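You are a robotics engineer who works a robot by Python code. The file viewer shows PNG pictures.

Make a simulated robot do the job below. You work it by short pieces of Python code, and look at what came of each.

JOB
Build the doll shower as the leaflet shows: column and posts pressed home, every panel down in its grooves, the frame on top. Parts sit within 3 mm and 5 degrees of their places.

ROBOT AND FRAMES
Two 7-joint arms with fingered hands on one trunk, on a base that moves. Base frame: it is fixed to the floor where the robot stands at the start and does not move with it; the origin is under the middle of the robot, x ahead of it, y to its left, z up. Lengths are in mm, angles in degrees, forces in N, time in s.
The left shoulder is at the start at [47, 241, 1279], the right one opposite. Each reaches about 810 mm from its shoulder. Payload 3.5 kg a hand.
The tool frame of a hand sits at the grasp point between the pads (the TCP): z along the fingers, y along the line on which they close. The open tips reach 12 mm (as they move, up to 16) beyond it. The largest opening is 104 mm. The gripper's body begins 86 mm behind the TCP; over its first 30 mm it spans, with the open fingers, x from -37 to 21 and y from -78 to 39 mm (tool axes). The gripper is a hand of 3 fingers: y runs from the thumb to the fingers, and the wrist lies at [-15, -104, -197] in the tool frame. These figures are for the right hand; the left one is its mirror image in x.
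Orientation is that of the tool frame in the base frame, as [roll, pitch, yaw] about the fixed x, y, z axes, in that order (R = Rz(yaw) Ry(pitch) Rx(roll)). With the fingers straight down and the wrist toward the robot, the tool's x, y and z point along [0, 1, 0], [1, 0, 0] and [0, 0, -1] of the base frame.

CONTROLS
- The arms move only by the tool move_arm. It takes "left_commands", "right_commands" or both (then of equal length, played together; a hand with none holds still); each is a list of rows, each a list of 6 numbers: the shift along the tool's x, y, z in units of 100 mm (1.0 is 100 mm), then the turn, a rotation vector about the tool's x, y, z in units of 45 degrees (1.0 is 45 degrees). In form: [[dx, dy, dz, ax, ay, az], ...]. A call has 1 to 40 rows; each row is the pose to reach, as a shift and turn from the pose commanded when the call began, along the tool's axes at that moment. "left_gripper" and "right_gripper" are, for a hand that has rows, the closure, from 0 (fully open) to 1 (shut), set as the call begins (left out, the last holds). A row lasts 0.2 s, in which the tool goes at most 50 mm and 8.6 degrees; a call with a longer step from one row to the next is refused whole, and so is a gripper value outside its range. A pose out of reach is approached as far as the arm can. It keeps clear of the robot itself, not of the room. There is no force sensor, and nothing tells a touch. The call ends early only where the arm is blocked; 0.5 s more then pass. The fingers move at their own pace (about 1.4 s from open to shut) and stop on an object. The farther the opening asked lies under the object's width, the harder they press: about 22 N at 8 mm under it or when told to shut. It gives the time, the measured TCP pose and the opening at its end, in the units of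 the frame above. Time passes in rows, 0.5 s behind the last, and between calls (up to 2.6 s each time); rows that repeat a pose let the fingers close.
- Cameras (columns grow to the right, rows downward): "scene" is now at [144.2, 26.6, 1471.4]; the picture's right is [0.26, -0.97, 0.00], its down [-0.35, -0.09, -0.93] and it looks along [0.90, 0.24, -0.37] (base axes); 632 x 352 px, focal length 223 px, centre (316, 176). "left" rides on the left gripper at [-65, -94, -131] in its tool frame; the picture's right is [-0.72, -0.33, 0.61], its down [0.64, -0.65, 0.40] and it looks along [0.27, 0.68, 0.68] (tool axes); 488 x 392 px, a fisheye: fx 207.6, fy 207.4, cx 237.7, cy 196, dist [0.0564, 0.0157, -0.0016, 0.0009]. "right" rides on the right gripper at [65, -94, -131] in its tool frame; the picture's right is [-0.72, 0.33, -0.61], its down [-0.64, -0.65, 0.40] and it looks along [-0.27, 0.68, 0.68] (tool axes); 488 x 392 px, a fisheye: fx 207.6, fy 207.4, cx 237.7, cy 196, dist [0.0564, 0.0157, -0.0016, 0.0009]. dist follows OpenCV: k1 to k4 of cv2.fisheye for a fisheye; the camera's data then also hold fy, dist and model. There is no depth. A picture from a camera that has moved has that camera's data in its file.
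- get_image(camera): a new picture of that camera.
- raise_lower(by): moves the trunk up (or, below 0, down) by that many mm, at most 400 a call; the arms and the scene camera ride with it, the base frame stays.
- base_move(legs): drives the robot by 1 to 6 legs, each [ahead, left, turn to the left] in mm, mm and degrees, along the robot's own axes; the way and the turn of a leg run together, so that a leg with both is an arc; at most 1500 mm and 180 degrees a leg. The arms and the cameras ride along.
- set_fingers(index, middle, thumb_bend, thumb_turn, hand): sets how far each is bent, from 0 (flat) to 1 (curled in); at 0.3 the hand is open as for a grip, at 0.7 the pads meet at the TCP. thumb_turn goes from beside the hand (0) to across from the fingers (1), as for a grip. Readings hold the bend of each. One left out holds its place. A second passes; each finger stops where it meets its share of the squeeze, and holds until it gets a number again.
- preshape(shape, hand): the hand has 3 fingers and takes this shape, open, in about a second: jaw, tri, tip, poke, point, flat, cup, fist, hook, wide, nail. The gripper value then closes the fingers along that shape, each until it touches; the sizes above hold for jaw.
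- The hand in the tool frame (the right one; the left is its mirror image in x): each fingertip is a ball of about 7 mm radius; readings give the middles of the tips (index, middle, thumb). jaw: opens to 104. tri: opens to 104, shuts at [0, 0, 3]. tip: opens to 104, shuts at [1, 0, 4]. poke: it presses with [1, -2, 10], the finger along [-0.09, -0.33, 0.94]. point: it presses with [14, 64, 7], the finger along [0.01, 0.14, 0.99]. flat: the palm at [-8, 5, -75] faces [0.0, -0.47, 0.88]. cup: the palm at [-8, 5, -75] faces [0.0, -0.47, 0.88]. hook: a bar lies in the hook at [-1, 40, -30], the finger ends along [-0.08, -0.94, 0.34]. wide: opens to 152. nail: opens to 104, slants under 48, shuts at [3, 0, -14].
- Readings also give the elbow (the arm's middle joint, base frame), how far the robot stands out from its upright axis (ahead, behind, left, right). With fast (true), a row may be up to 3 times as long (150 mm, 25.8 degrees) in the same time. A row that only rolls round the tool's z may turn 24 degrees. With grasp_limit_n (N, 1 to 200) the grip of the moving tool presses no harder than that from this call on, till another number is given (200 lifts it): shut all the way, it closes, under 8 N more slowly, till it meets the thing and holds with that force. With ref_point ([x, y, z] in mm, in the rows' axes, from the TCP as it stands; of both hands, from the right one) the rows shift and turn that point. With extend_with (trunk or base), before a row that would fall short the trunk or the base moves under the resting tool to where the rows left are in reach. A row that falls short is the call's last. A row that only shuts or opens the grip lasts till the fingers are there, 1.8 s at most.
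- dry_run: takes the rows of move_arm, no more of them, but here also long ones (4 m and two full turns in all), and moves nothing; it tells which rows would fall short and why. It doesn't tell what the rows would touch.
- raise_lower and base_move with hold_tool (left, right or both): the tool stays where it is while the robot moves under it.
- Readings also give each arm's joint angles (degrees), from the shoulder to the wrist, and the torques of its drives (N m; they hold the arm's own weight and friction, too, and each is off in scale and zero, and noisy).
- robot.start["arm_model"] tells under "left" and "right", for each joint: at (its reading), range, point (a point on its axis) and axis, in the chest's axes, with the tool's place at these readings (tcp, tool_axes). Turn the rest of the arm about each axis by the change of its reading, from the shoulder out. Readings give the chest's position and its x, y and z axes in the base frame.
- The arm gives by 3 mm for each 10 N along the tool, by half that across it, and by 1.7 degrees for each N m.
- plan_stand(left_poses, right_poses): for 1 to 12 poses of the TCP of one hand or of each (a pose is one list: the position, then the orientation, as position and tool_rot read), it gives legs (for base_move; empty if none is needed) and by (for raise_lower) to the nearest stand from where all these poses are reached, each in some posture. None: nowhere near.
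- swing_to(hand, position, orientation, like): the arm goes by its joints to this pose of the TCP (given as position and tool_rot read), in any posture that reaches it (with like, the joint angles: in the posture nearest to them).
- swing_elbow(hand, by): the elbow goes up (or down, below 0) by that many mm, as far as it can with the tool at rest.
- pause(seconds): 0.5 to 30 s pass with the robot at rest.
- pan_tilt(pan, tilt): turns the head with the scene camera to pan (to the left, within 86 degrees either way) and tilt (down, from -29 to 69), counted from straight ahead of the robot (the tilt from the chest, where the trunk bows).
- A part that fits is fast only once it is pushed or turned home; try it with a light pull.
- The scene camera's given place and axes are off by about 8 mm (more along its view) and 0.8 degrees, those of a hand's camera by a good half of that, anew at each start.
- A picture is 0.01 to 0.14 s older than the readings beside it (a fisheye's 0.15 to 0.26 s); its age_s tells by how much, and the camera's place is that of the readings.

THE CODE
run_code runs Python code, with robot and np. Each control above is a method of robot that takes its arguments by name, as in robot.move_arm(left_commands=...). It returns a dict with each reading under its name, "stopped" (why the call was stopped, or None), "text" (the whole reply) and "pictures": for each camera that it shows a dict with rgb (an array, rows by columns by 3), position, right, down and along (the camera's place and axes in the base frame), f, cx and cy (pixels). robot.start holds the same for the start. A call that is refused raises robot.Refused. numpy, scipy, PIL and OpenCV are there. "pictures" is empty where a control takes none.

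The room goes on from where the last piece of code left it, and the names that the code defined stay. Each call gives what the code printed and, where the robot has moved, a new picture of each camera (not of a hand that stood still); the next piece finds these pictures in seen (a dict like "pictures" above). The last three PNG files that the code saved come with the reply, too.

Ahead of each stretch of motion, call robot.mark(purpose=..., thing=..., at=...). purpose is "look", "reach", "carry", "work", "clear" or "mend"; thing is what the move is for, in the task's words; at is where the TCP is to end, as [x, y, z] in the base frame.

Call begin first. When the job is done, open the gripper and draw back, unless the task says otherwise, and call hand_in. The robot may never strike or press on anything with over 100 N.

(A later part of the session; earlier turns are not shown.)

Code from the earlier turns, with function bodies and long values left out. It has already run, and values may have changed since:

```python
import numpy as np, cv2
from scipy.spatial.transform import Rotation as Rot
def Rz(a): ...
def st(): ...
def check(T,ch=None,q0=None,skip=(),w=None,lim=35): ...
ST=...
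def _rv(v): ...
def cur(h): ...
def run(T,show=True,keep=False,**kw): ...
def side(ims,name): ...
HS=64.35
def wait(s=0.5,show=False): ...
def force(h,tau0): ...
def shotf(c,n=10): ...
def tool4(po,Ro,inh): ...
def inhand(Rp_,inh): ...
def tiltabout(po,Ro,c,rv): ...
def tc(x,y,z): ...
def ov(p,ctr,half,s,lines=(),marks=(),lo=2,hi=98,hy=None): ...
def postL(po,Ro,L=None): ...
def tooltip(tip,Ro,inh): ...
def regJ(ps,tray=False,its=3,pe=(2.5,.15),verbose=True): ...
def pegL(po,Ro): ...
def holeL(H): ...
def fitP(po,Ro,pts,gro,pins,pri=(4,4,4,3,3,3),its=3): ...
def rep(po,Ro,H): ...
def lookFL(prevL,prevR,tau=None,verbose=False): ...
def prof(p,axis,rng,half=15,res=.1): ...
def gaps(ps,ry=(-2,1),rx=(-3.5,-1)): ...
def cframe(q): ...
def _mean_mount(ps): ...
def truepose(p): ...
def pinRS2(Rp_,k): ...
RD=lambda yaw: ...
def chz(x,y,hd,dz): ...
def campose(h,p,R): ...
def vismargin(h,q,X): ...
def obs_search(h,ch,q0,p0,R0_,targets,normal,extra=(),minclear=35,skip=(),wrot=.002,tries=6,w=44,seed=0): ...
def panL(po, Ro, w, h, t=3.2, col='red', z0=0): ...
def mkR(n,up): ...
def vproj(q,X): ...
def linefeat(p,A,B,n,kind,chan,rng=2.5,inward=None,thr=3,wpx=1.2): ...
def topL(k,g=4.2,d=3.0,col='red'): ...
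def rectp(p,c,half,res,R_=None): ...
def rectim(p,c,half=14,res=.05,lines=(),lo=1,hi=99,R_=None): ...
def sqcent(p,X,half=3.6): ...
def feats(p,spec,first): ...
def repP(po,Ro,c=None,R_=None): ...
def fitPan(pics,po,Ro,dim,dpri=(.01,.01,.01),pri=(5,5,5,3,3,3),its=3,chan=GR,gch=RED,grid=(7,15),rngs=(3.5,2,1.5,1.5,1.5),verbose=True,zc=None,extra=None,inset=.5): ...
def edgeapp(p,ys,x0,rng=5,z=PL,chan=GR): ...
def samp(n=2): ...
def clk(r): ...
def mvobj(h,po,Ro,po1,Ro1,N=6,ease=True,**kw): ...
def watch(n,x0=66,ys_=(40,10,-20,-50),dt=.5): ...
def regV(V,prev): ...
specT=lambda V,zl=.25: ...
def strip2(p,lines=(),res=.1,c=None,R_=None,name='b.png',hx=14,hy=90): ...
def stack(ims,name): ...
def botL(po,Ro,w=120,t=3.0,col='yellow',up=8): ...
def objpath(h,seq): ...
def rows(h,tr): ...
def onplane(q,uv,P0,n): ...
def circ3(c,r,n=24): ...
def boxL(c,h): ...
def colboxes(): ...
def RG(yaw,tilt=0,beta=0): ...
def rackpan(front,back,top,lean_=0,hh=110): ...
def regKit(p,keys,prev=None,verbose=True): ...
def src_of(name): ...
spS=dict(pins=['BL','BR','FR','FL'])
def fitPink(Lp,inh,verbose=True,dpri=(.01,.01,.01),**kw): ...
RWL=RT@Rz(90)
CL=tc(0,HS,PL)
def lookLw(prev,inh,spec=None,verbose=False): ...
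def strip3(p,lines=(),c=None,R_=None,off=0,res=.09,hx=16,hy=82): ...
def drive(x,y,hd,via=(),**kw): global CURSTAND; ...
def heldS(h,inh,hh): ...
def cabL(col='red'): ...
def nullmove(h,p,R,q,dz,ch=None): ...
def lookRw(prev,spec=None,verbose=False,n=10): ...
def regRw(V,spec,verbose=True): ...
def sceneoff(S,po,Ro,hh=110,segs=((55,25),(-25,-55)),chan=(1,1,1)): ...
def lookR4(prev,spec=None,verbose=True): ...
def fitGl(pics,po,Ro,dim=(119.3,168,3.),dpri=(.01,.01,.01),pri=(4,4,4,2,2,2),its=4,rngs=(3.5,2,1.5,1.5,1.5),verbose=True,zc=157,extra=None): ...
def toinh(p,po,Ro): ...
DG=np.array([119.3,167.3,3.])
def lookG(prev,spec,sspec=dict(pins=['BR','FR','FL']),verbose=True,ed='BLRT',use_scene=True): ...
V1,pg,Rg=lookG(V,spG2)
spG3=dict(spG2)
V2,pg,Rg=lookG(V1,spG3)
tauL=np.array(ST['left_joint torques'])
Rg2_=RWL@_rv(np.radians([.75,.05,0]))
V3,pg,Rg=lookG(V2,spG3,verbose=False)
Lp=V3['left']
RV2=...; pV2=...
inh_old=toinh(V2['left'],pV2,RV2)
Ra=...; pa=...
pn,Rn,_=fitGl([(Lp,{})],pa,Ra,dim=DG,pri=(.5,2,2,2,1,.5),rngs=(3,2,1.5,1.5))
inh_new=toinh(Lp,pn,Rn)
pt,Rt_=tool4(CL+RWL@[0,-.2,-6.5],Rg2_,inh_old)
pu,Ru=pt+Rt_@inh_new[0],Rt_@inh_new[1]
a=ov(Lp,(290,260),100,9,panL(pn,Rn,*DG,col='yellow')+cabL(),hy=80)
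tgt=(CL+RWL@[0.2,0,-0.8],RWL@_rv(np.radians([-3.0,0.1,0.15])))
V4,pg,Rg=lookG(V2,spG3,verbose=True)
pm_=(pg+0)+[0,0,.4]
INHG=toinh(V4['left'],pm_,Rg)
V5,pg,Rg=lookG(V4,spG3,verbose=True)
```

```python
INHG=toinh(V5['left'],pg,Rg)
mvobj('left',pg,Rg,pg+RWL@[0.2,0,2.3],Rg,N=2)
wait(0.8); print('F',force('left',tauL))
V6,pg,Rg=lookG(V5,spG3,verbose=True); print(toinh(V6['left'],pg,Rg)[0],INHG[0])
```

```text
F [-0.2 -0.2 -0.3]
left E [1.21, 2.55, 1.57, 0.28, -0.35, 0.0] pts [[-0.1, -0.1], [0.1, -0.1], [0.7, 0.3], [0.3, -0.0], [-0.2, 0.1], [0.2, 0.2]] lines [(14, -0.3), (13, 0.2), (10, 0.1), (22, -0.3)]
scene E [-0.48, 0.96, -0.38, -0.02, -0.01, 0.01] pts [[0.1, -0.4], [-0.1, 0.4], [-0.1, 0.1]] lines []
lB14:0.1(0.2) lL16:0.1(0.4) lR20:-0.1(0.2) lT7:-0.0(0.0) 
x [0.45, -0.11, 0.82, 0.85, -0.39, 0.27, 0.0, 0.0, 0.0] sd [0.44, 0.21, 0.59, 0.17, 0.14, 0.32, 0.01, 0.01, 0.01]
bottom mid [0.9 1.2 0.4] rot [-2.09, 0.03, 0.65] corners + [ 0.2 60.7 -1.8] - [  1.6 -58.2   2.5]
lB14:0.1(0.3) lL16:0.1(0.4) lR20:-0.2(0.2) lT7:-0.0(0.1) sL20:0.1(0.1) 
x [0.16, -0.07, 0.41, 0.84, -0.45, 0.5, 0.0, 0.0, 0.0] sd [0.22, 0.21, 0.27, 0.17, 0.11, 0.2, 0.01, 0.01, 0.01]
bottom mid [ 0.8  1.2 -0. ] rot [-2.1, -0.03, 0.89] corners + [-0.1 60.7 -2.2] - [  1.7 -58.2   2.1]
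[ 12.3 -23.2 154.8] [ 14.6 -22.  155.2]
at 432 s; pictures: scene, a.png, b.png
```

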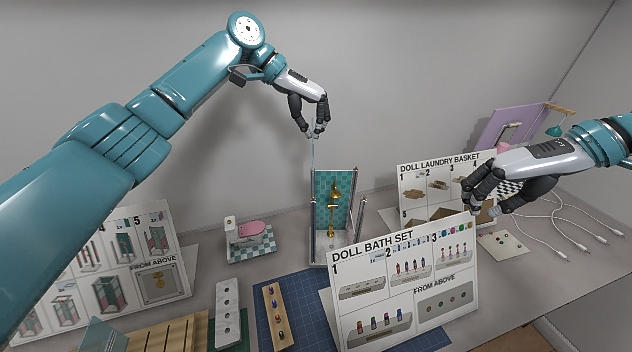

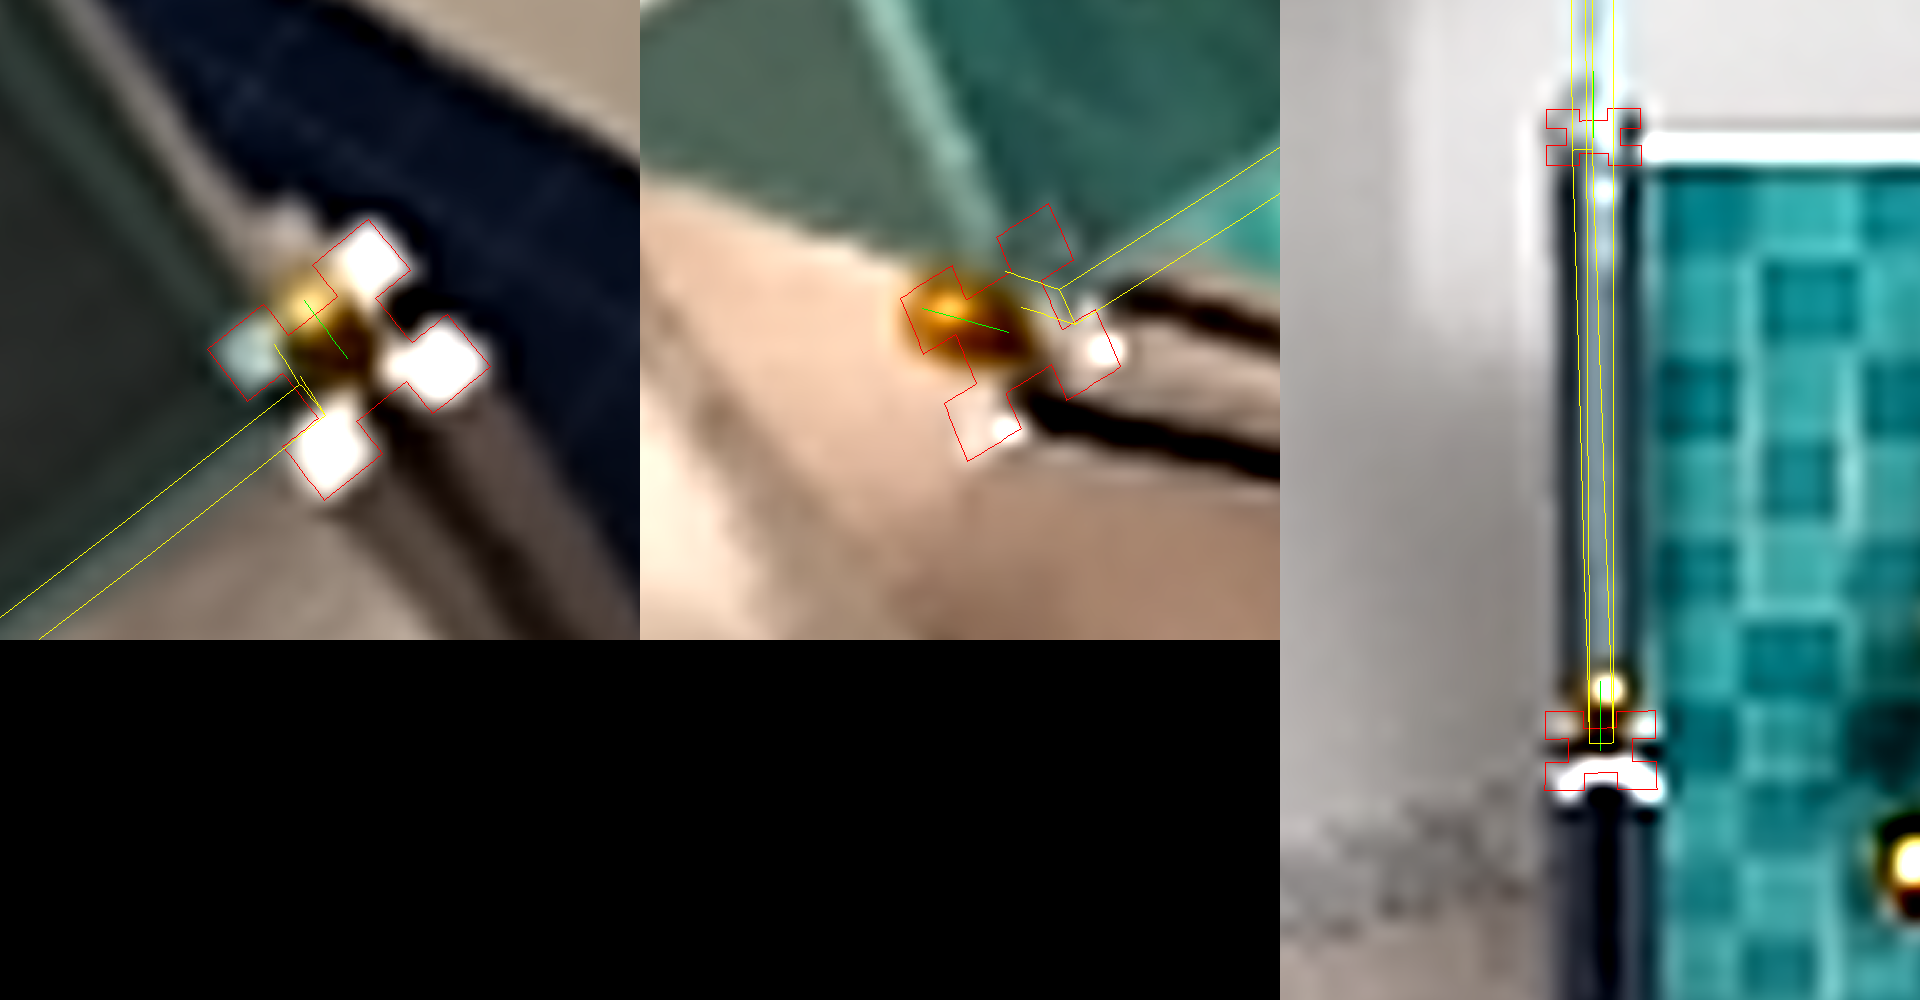

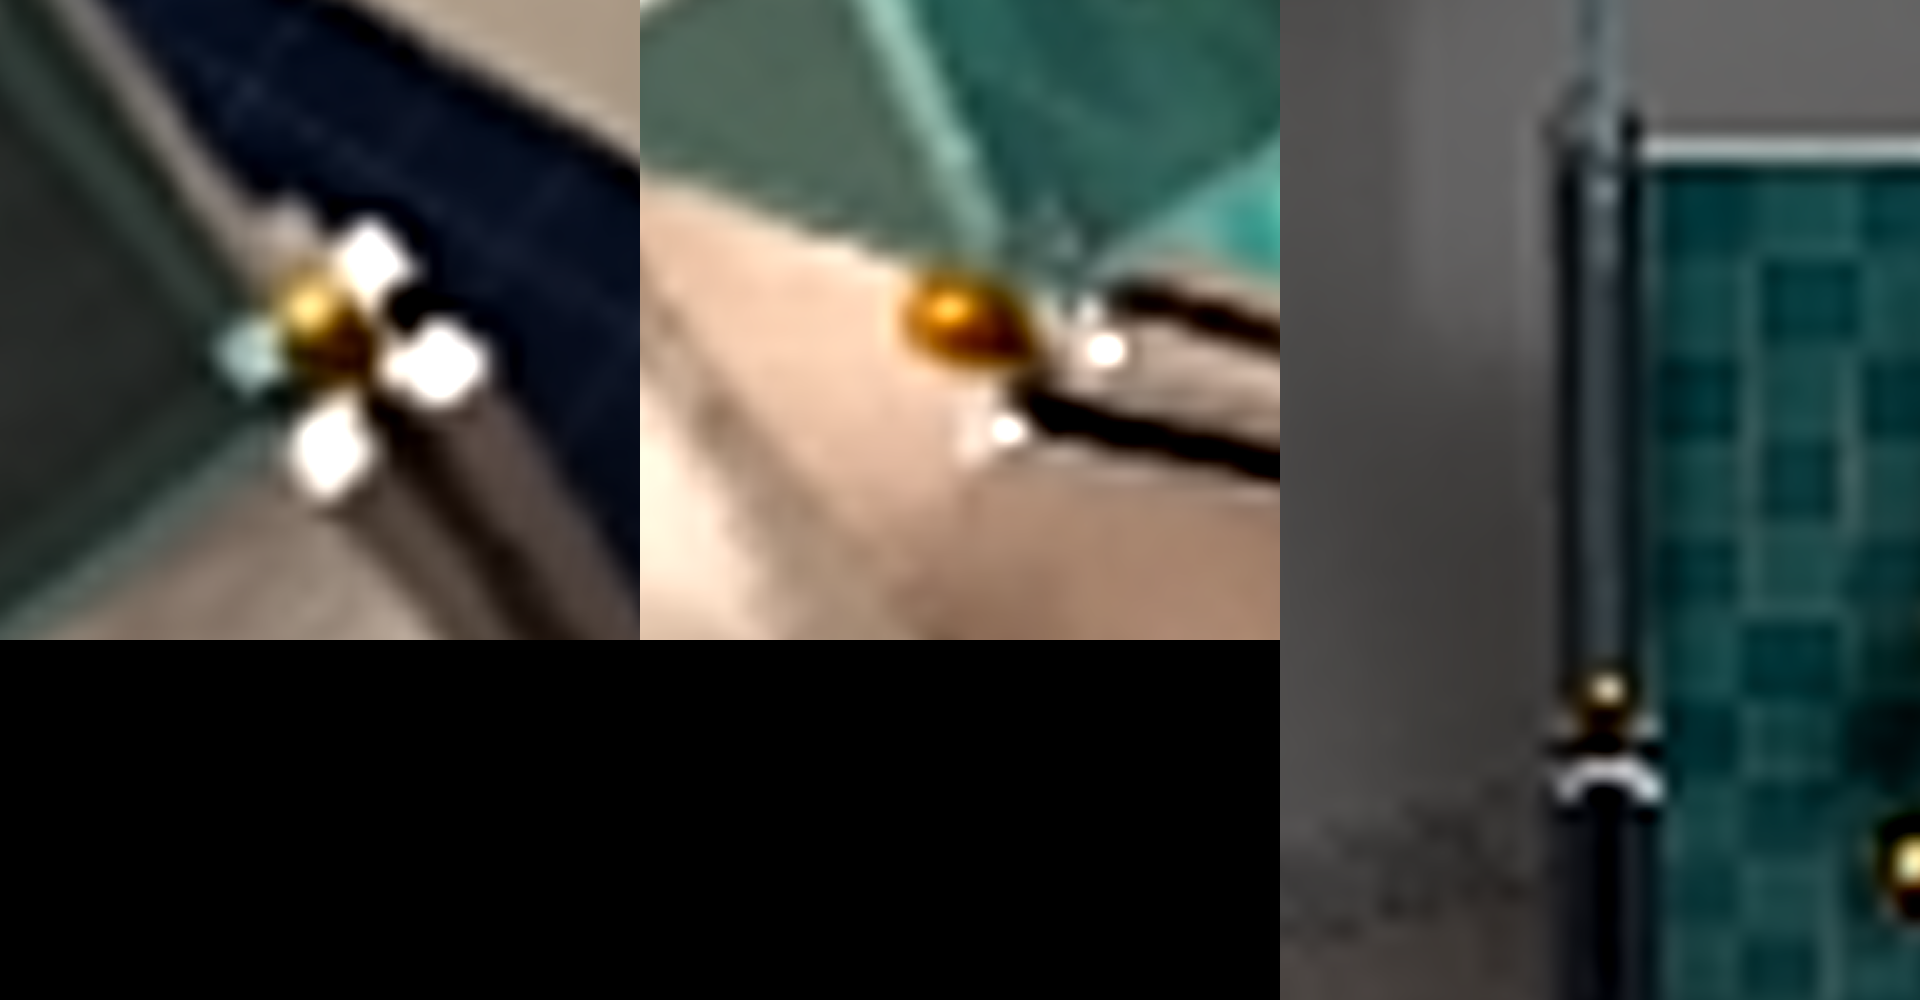

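```python
def refit(V,inh,sc=False):
    pa,Ra=inhand(V['left'],inh)
    pics=[(V['left'],{})]+([(V['scene'],dict(ridge=True,edges='L',thr=2,z=(.6,.96)))] if sc else [])
    p1,R1,_=fitGl(pics,pa,Ra,dim=DG,pri=(.15,1.5,.15,2,1,1),rngs=(2,1.5,1.5,1.5),verbose=False); return p1,R1
def pivot_inh(inh,a):
    Rn=inh[1]@_rv(np.radians([a,0,0])); return inh[0]+inh[1]@[0,0,157]-Rn@[0,0,157],Rn
for nm,Vx,a in (('V1',V1,0),('V2',V2,0),('V4',V4,-4.2),('V5',V5,-4.8),('V6',V6,-4.0)):
    p1,R1=refit(Vx,pivot_inh(inh_old,a)); i_=toinh(Vx['left'],p1,R1)
    print(nm,np.round(i_[0],1),np.degrees(Rot.from_matrix(pivot_inh(inh_old,a)[1].T@i_[1]).as_rotvec()).round(2),end=' '); repP(p1,R1,CL,RWL)
    pa,Ra=inhand(Vx['left'],pivot_inh(inh_old,a)); print('     natural:',end=' '); repP(pa,Ra,CL,RWL)
```

```text
V1 [  1.3 -23.5 156.2] [ 0.1 -0.2 -0.2] bottom mid [ 0.4  0.8 17.8] rot [0.83, -0.11, 0.64] corners + [-0.3 60.3 18.7] - [  1.1 -58.7  16.9]
     natural: bottom mid [-0.1  0.5 17.8] rot [0.71, 0.05, 0.8] corners + [-0.9 60.  18.5] - [  0.7 -59.   17.1]
V2 [  1.6 -23.1 156.2] [ 0.  -0.  -0.1] bottom mid [-0.4 -0.7  3.6] rot [0.74, 0.08, -0.4] corners + [-0.  58.8  4.3] - [ -0.9 -60.2   2.8]
     natural: bottom mid [-0.5 -0.6  3.5] rot [0.73, 0.09, -0.24] corners + [-0.2 58.8  4.3] - [ -0.7 -60.1   2.8]
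V4 [ 12.7 -22.6 155.8] [0.1 0.4 0.2] bottom mid [-0.9 -0.6 -3.2] rot [-3.19, 0.11, 0.41] corners + [-1.3 58.8 -6.5] - [ -0.4 -60.    0.1]
     natural: bottom mid [ 0.2 -1.  -3.2] rot [-3.29, -0.31, 0.24] corners + [-0.  58.4 -6.6] - [  0.5 -60.4   0.2]
V5 [ 14.6 -22.  155.7] [0.  0.6 0.3] bottom mid [-0.9 -0.6 -3.2] rot [-2.95, 0.34, 0.44] corners + [-1.3 58.8 -6.3] - [ -0.4 -60.1  -0.1]
     natural: bottom mid [ 0.8 -0.8 -3.2] rot [-2.97, -0.31, 0.15] corners + [ 0.7 58.6 -6.3] - [  1.  -60.3  -0.1]
V6 [ 12.2 -23.2 155.7] [0.1 0.2 1.1] bottom mid [ 0.6  1.4 -1. ] rot [-2.03, -0.16, 1.34] corners + [-0.8 60.8 -3.1] - [  2.  -58.1   1.2]
     natural: bottom mid [ 1.  1. -1.] rot [-2.09, -0.34, 0.21] corners + [ 0.8 60.5 -3.2] - [  1.2 -58.4   1.1]
at 432 s; pictures: none, as the robot has not moved
```

```python
INHG=toinh(V6['left'],pg,Rg)
mvobj('left',pg,Rg,pg+RWL@[-2.0,-0.6,0.2],Rz(-0.55)@Rg,N=3)
wait(0.8); print('F',force('left',tauL))
V7,pg,Rg=lookG(V6,spG3,verbose=False); print(toinh(V7['left'],pg,Rg)[0],INHG[0])
p1,R1=refit(V7,pivot_inh(inh_old,-4)); repP(p1,R1,CL,RWL)
```

```text
F [0.1 0.1 0. ]
bottom mid [0.  1.2 0.8] rot [-1.89, -0.34, 0.3] corners + [-0.3 60.7 -1.2] - [  0.3 -58.2   2.7]
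bottom mid [-0.   1.2  0.5] rot [-1.91, -0.38, 0.47] corners + [-0.5 60.7 -1.5] - [  0.4 -58.3   2.5]
[ 11.7 -24.2 154.7] [ 12.3 -23.2 154.8]
bottom mid [-0.2  1.3 -0.4] rot [-1.86, -0.53, 0.82] corners + [-1.  60.8 -2.3] - [  0.6 -58.2   1.5]
at 434 s; pictures: scene, a.png, b.png
```

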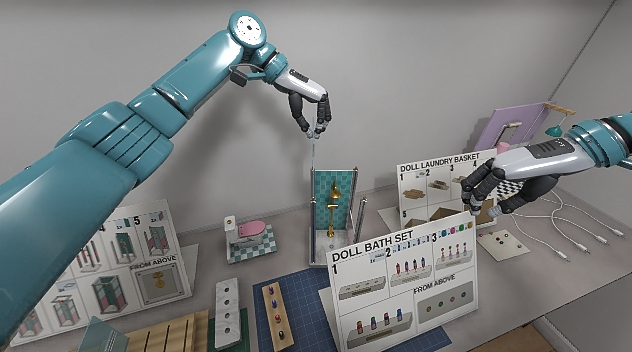

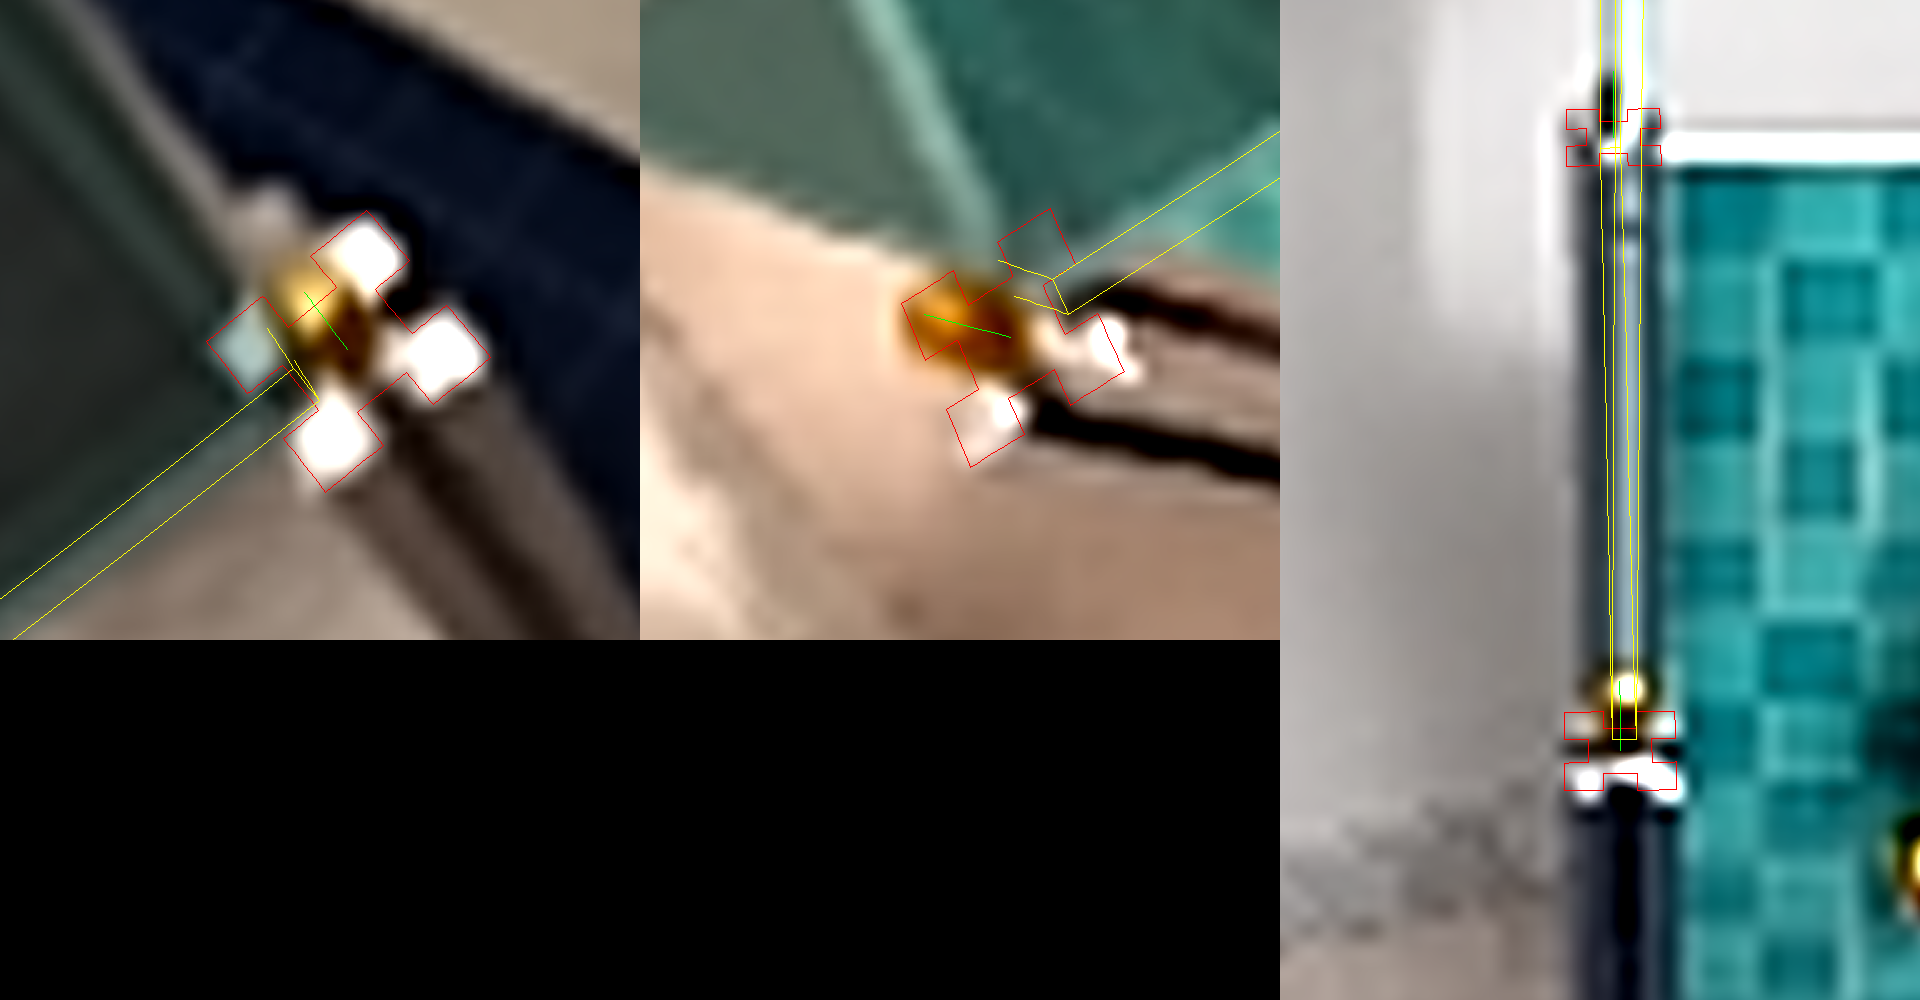

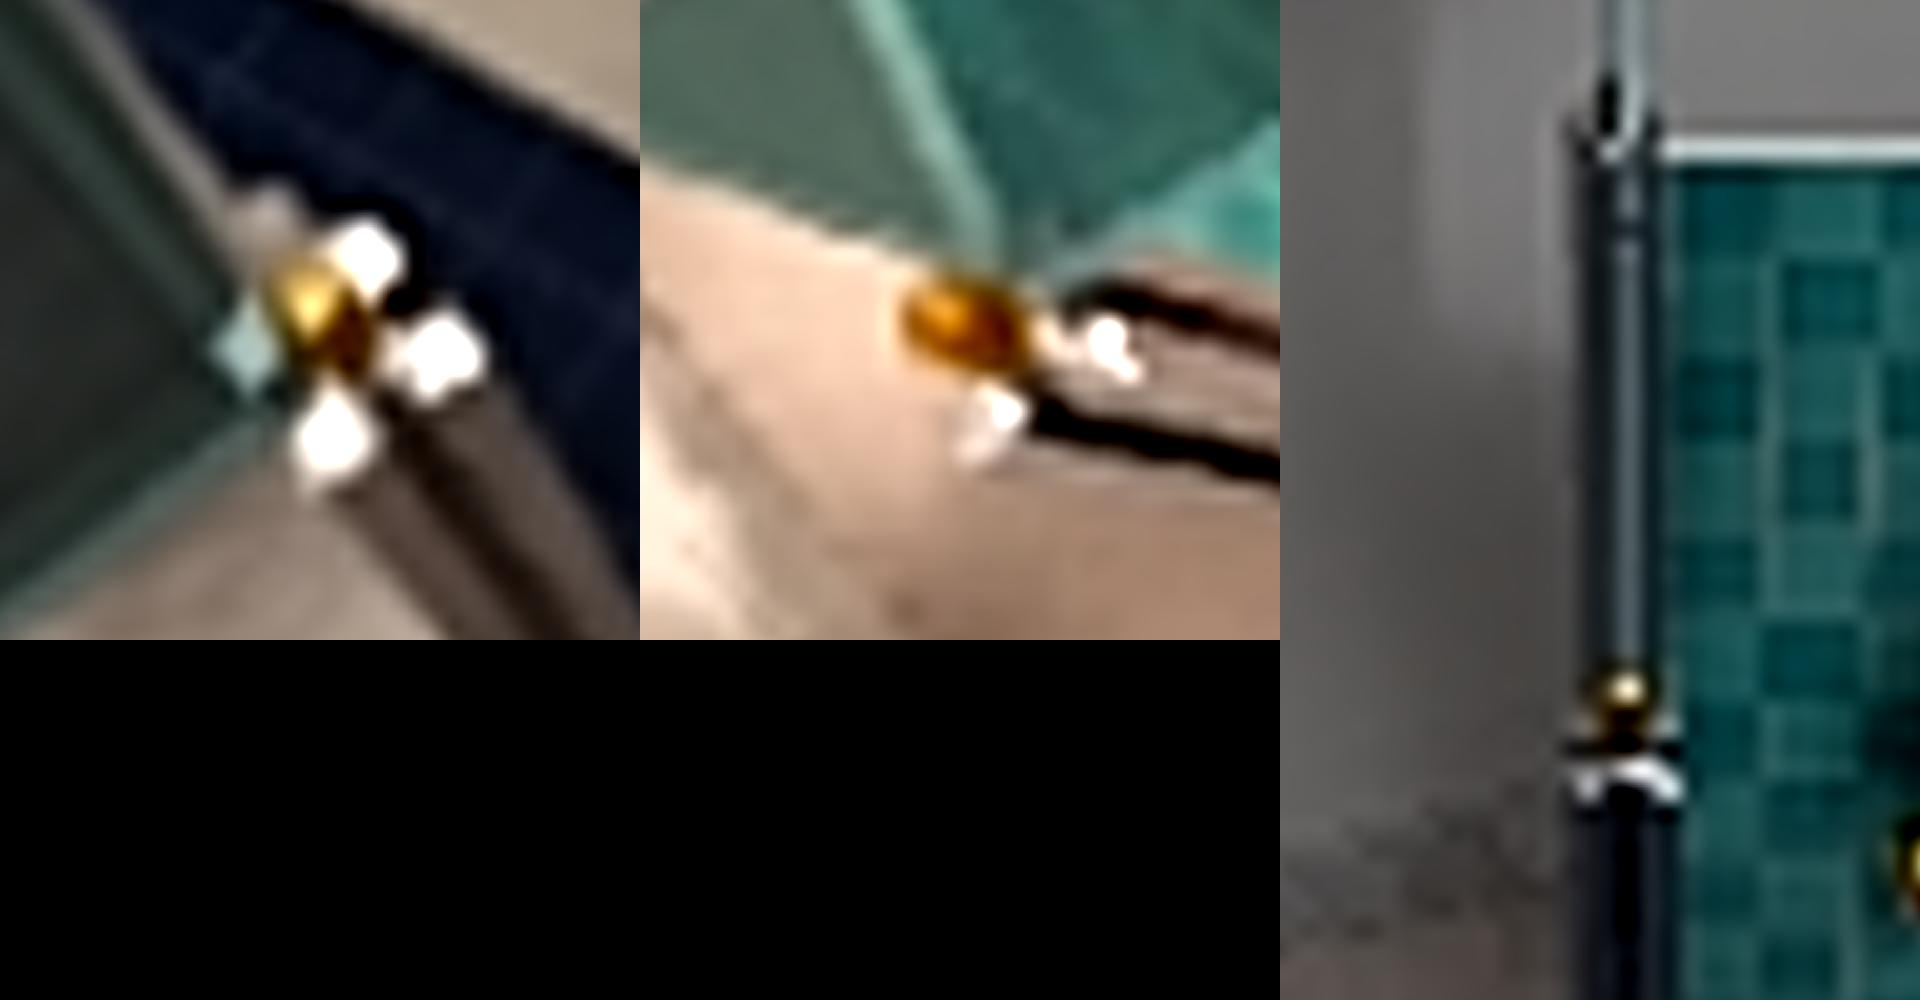

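```python
INHG=toinh(V7['left'],pg,Rg); tauL=np.array(ST['left_joint torques'])
robot.mark(purpose='work',thing='glass panel (left side)',at=[round(float(a)) for a in cur('left')[0]-[0,0,4.5]])
mvobj('left',pg,Rg,pg+RWL@[0,-0.7,-4.5],Rz(-0.05)@Rg,N=4)
wait(0.6); print('F',force('left',tauL))
V8,pg,Rg=lookG(V7,spG3,verbose=False); print(toinh(V8['left'],pg,Rg)[0],INHG[0])
p1,R1=refit(V8,pivot_inh(inh_old,-4)); repP(p1,R1,CL,RWL)
```

```text
F [-0.   0.2  0.2]
bottom mid [ 0.   0.9 -3.7] rot [-1.96, -0.28, 0.37] corners + [-0.3 60.4 -5.7] - [  0.4 -58.5  -1.7]
bottom mid [-0.1  0.9 -4.1] rot [-1.99, -0.34, 0.63] corners + [-0.7 60.4 -6.2] - [  0.6 -58.6  -2. ]
[ 11.8 -24.1 154.8] [ 11.7 -24.2 154.7]
bottom mid [-0.2  1.  -4.9] rot [-1.93, -0.46, 0.92] corners + [-1.2 60.5 -6.9] - [  0.7 -58.4  -2.9]
at 435 s; pictures: scene, left, a.png, b.png
```

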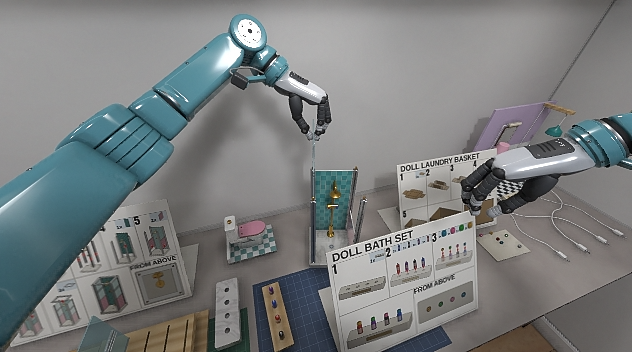

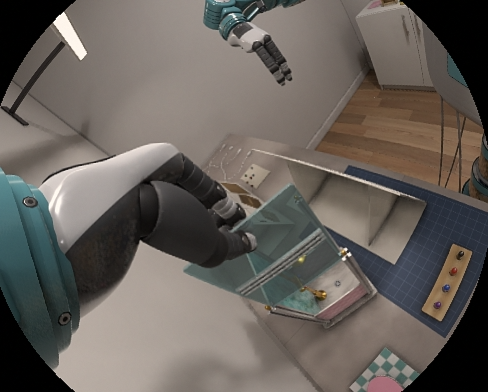

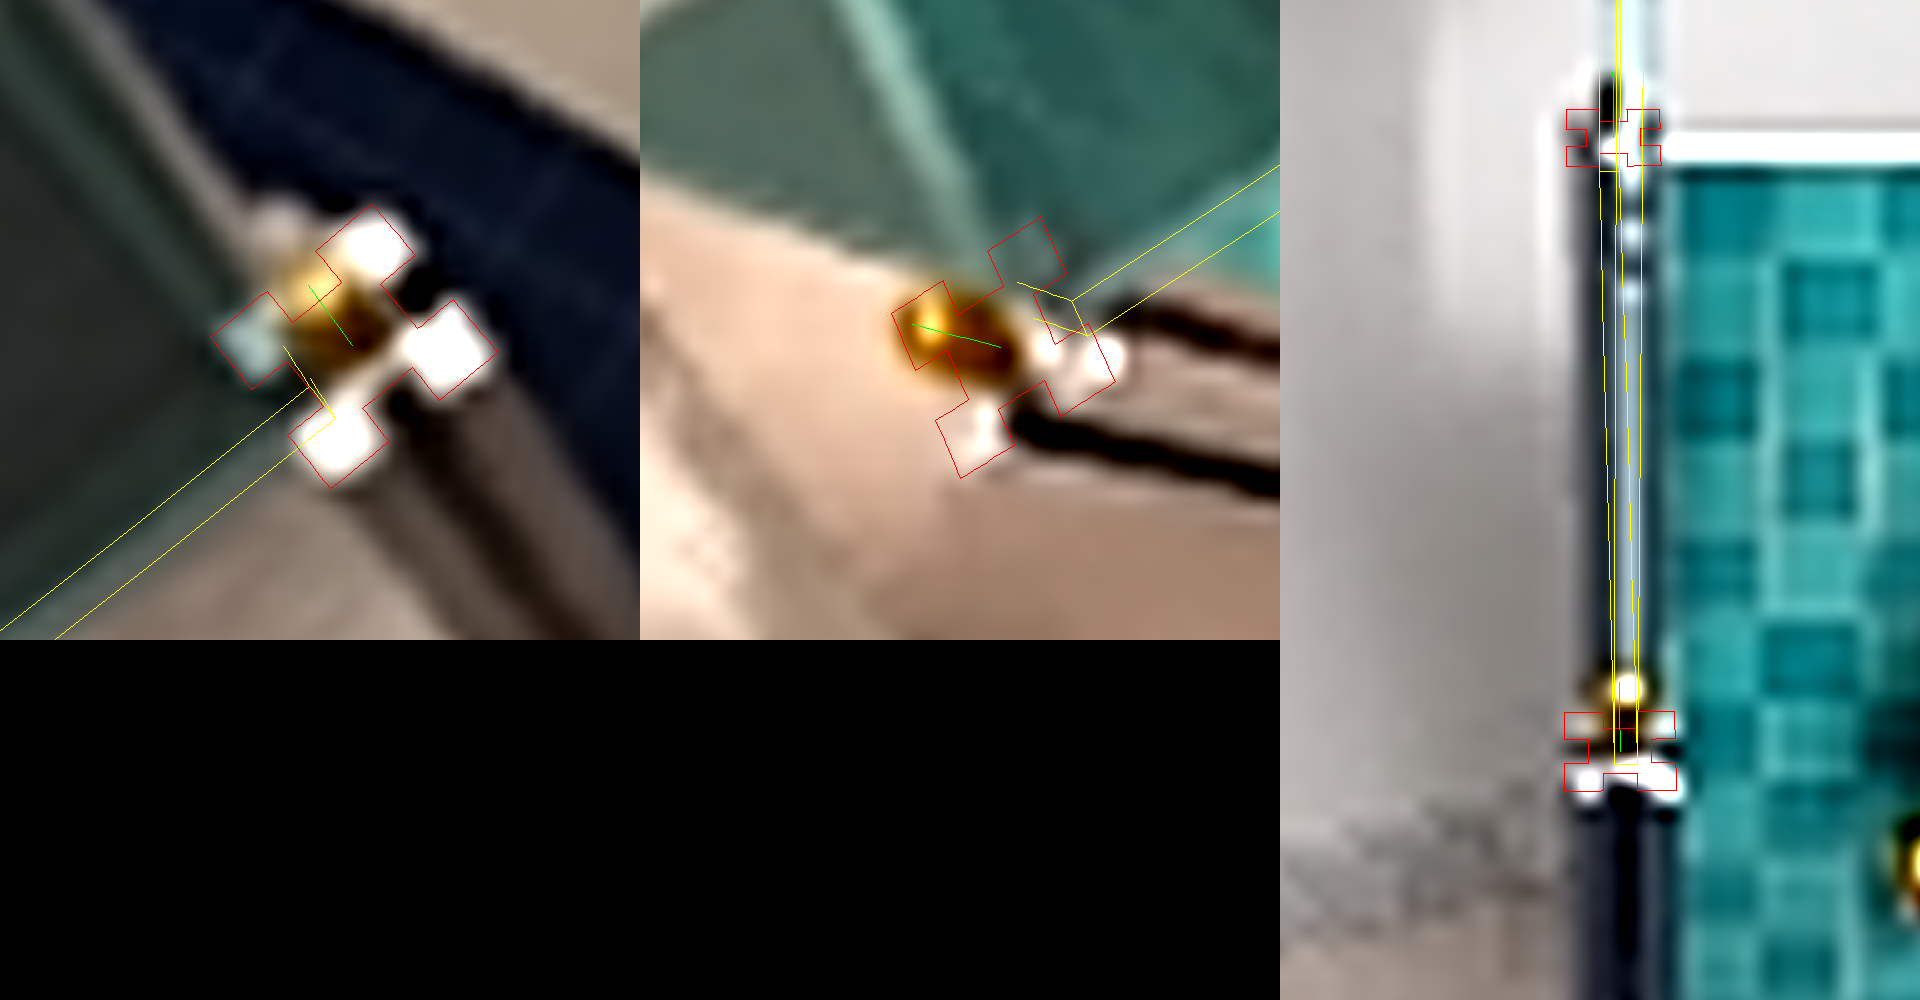

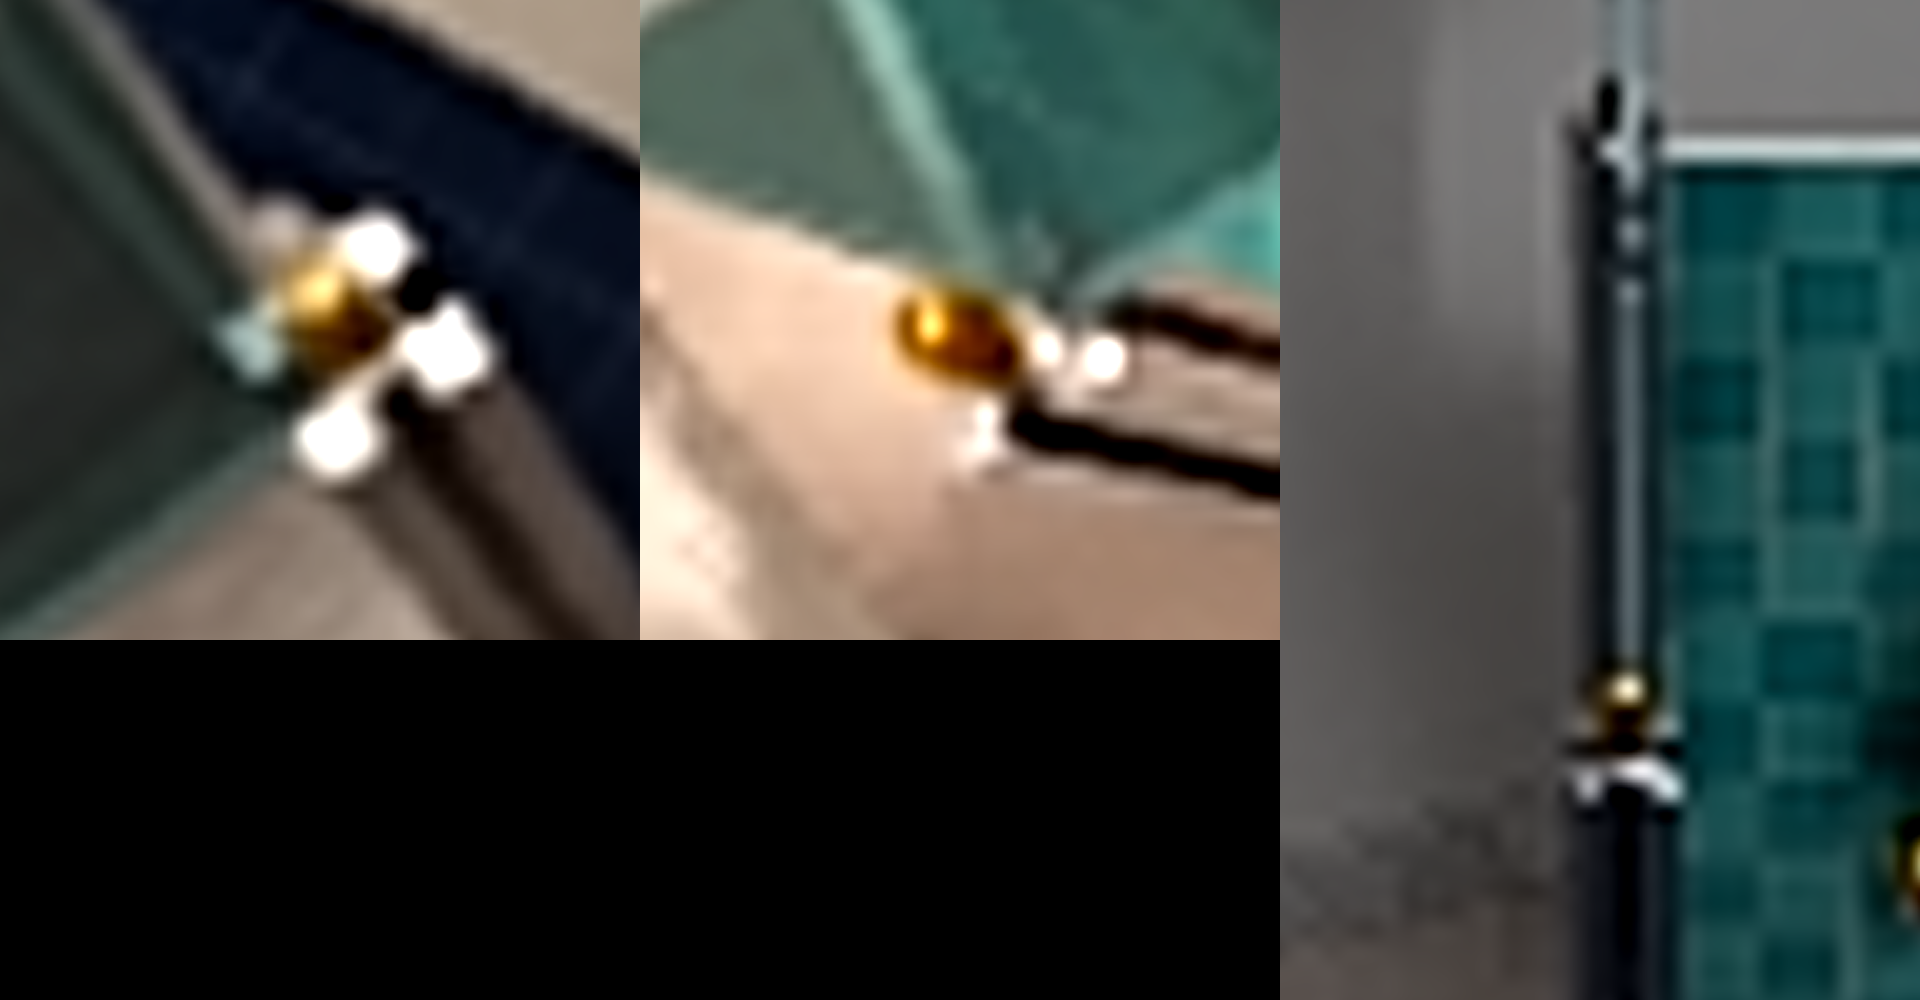

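```python
INHG=toinh(V8['left'],pg,Rg)
c0=CL+RWL@[-0.1,0.1,0]; Ry=Rz(0.3)@RWL
seq=[(pg,Rg,0),(c0+RWL@[0,.2,-12],Ry@_rv(np.radians([-.9,-.1,0])),3),(c0+[0,0,-30],Ry,3),(c0+[0,0,-150],Ry,8),(c0+[0,0,-161],Ry,2)]
T={'left':objpath('left',seq)}; _=check(T,w={'left':3},lim=30)
robot.mark(purpose='work',thing='glass panel (left side)',at=[round(float(a)) for a in T['left'][-1][0]-[0,0,9]])
run(T,keep=True); wait(0.5); tauL=np.array(ST['left_joint torques'])
V9={c:shotf(c,8) for c in ('left','scene')}
for c in V9: V9[c]['E']=V8[c]['E'].copy()
spG4={'pins':['FL','BL'],'gro':[('FL',(0,1),20,250,14),('BL',(0,1),20,265,14)],'edges':{'L':(-60,55)}}
for it in range(2): regJ([(V9['left'],spG4),(V9['scene'],spS)],verbose=it==1)
pa,Ra=inhand(V9['left'],INHG); pg,Rg,_=fitGl([(V9['left'],dict(edges='BT'))],pa,Ra,dim=DG,pri=(.5,.7,.5,1,1,.4),rngs=(2,1.5,1.5,1.5)); repP(pg,Rg,CL,RWL)
ov(V9['left'],(275,243),110,8,panL(pg,Rg,*DG,col='yellow')+cabL()+panL(tc(0,HS,0),RWL,119.3,110,col='cyan'),hy=100).save('a.png')
```

```text
left rows 16 ikerr 0.0 limit margin (27, 6) q [75.0, 21.0, -58.0, 46.0, 102.0, -78.0, -64.0] elbow [ 888.5  315.5 1241.2] {}
    left meas-cmd [-1.1  0.4  2.7] [0.26, 0.22, 0.01]
t 438.7 base [454.8, 174.9, -26.5] chest [474.2, 161.6, 1315.9] trunk [-412.0, 342.0]
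  left [1031.8, 18.1, 1077.4] [171.7, 4.7, -18.2] w 0.1 q [75.7, 20.4, -57.7, 45.4, 102.2, -78.3, -63.2] el [890.1, 314.9, 1241.5]
  right [757.5, -207.3, 1200.8] [171.9, 0.0, 151.4] w 13.5 q [91.3, 58.2, -74.8, 97.4, 124.6, -73.4, -49.9] el [438.4, -362.0, 1312.6]
left E [1.83, 2.4, 2.41, 0.42, -0.66, -0.1] pts [[0.0, 0.3], [0.1, -0.0]] lines [(14, -0.6), (14, 0.8), (22, -0.3)]
scene E [-0.47, 1.28, 0.03, -0.05, -0.01, -0.01] pts [[-0.0, 0.4], [0.0, -0.2], [-0.1, 0.0], [-0.0, 0.0]] lines []
lB17:-0.1(0.4) lT6:-0.0(0.2) 
x [-0.06, -0.0, 0.06, -0.04, 0.07, 0.2, 0.0, 0.0, 0.0] sd [0.42, 0.7, 0.41, 0.66, 0.15, 0.39, 0.01, 0.01, 0.01]
bottom mid [  -1.6   -0.7 -159.8] rot [0.04, 0.03, 0.52] corners + [  -2.1   58.8 -159.7] - [  -1.   -60.1 -159.8]
at 439 s; pictures: scene, left, a.png
```

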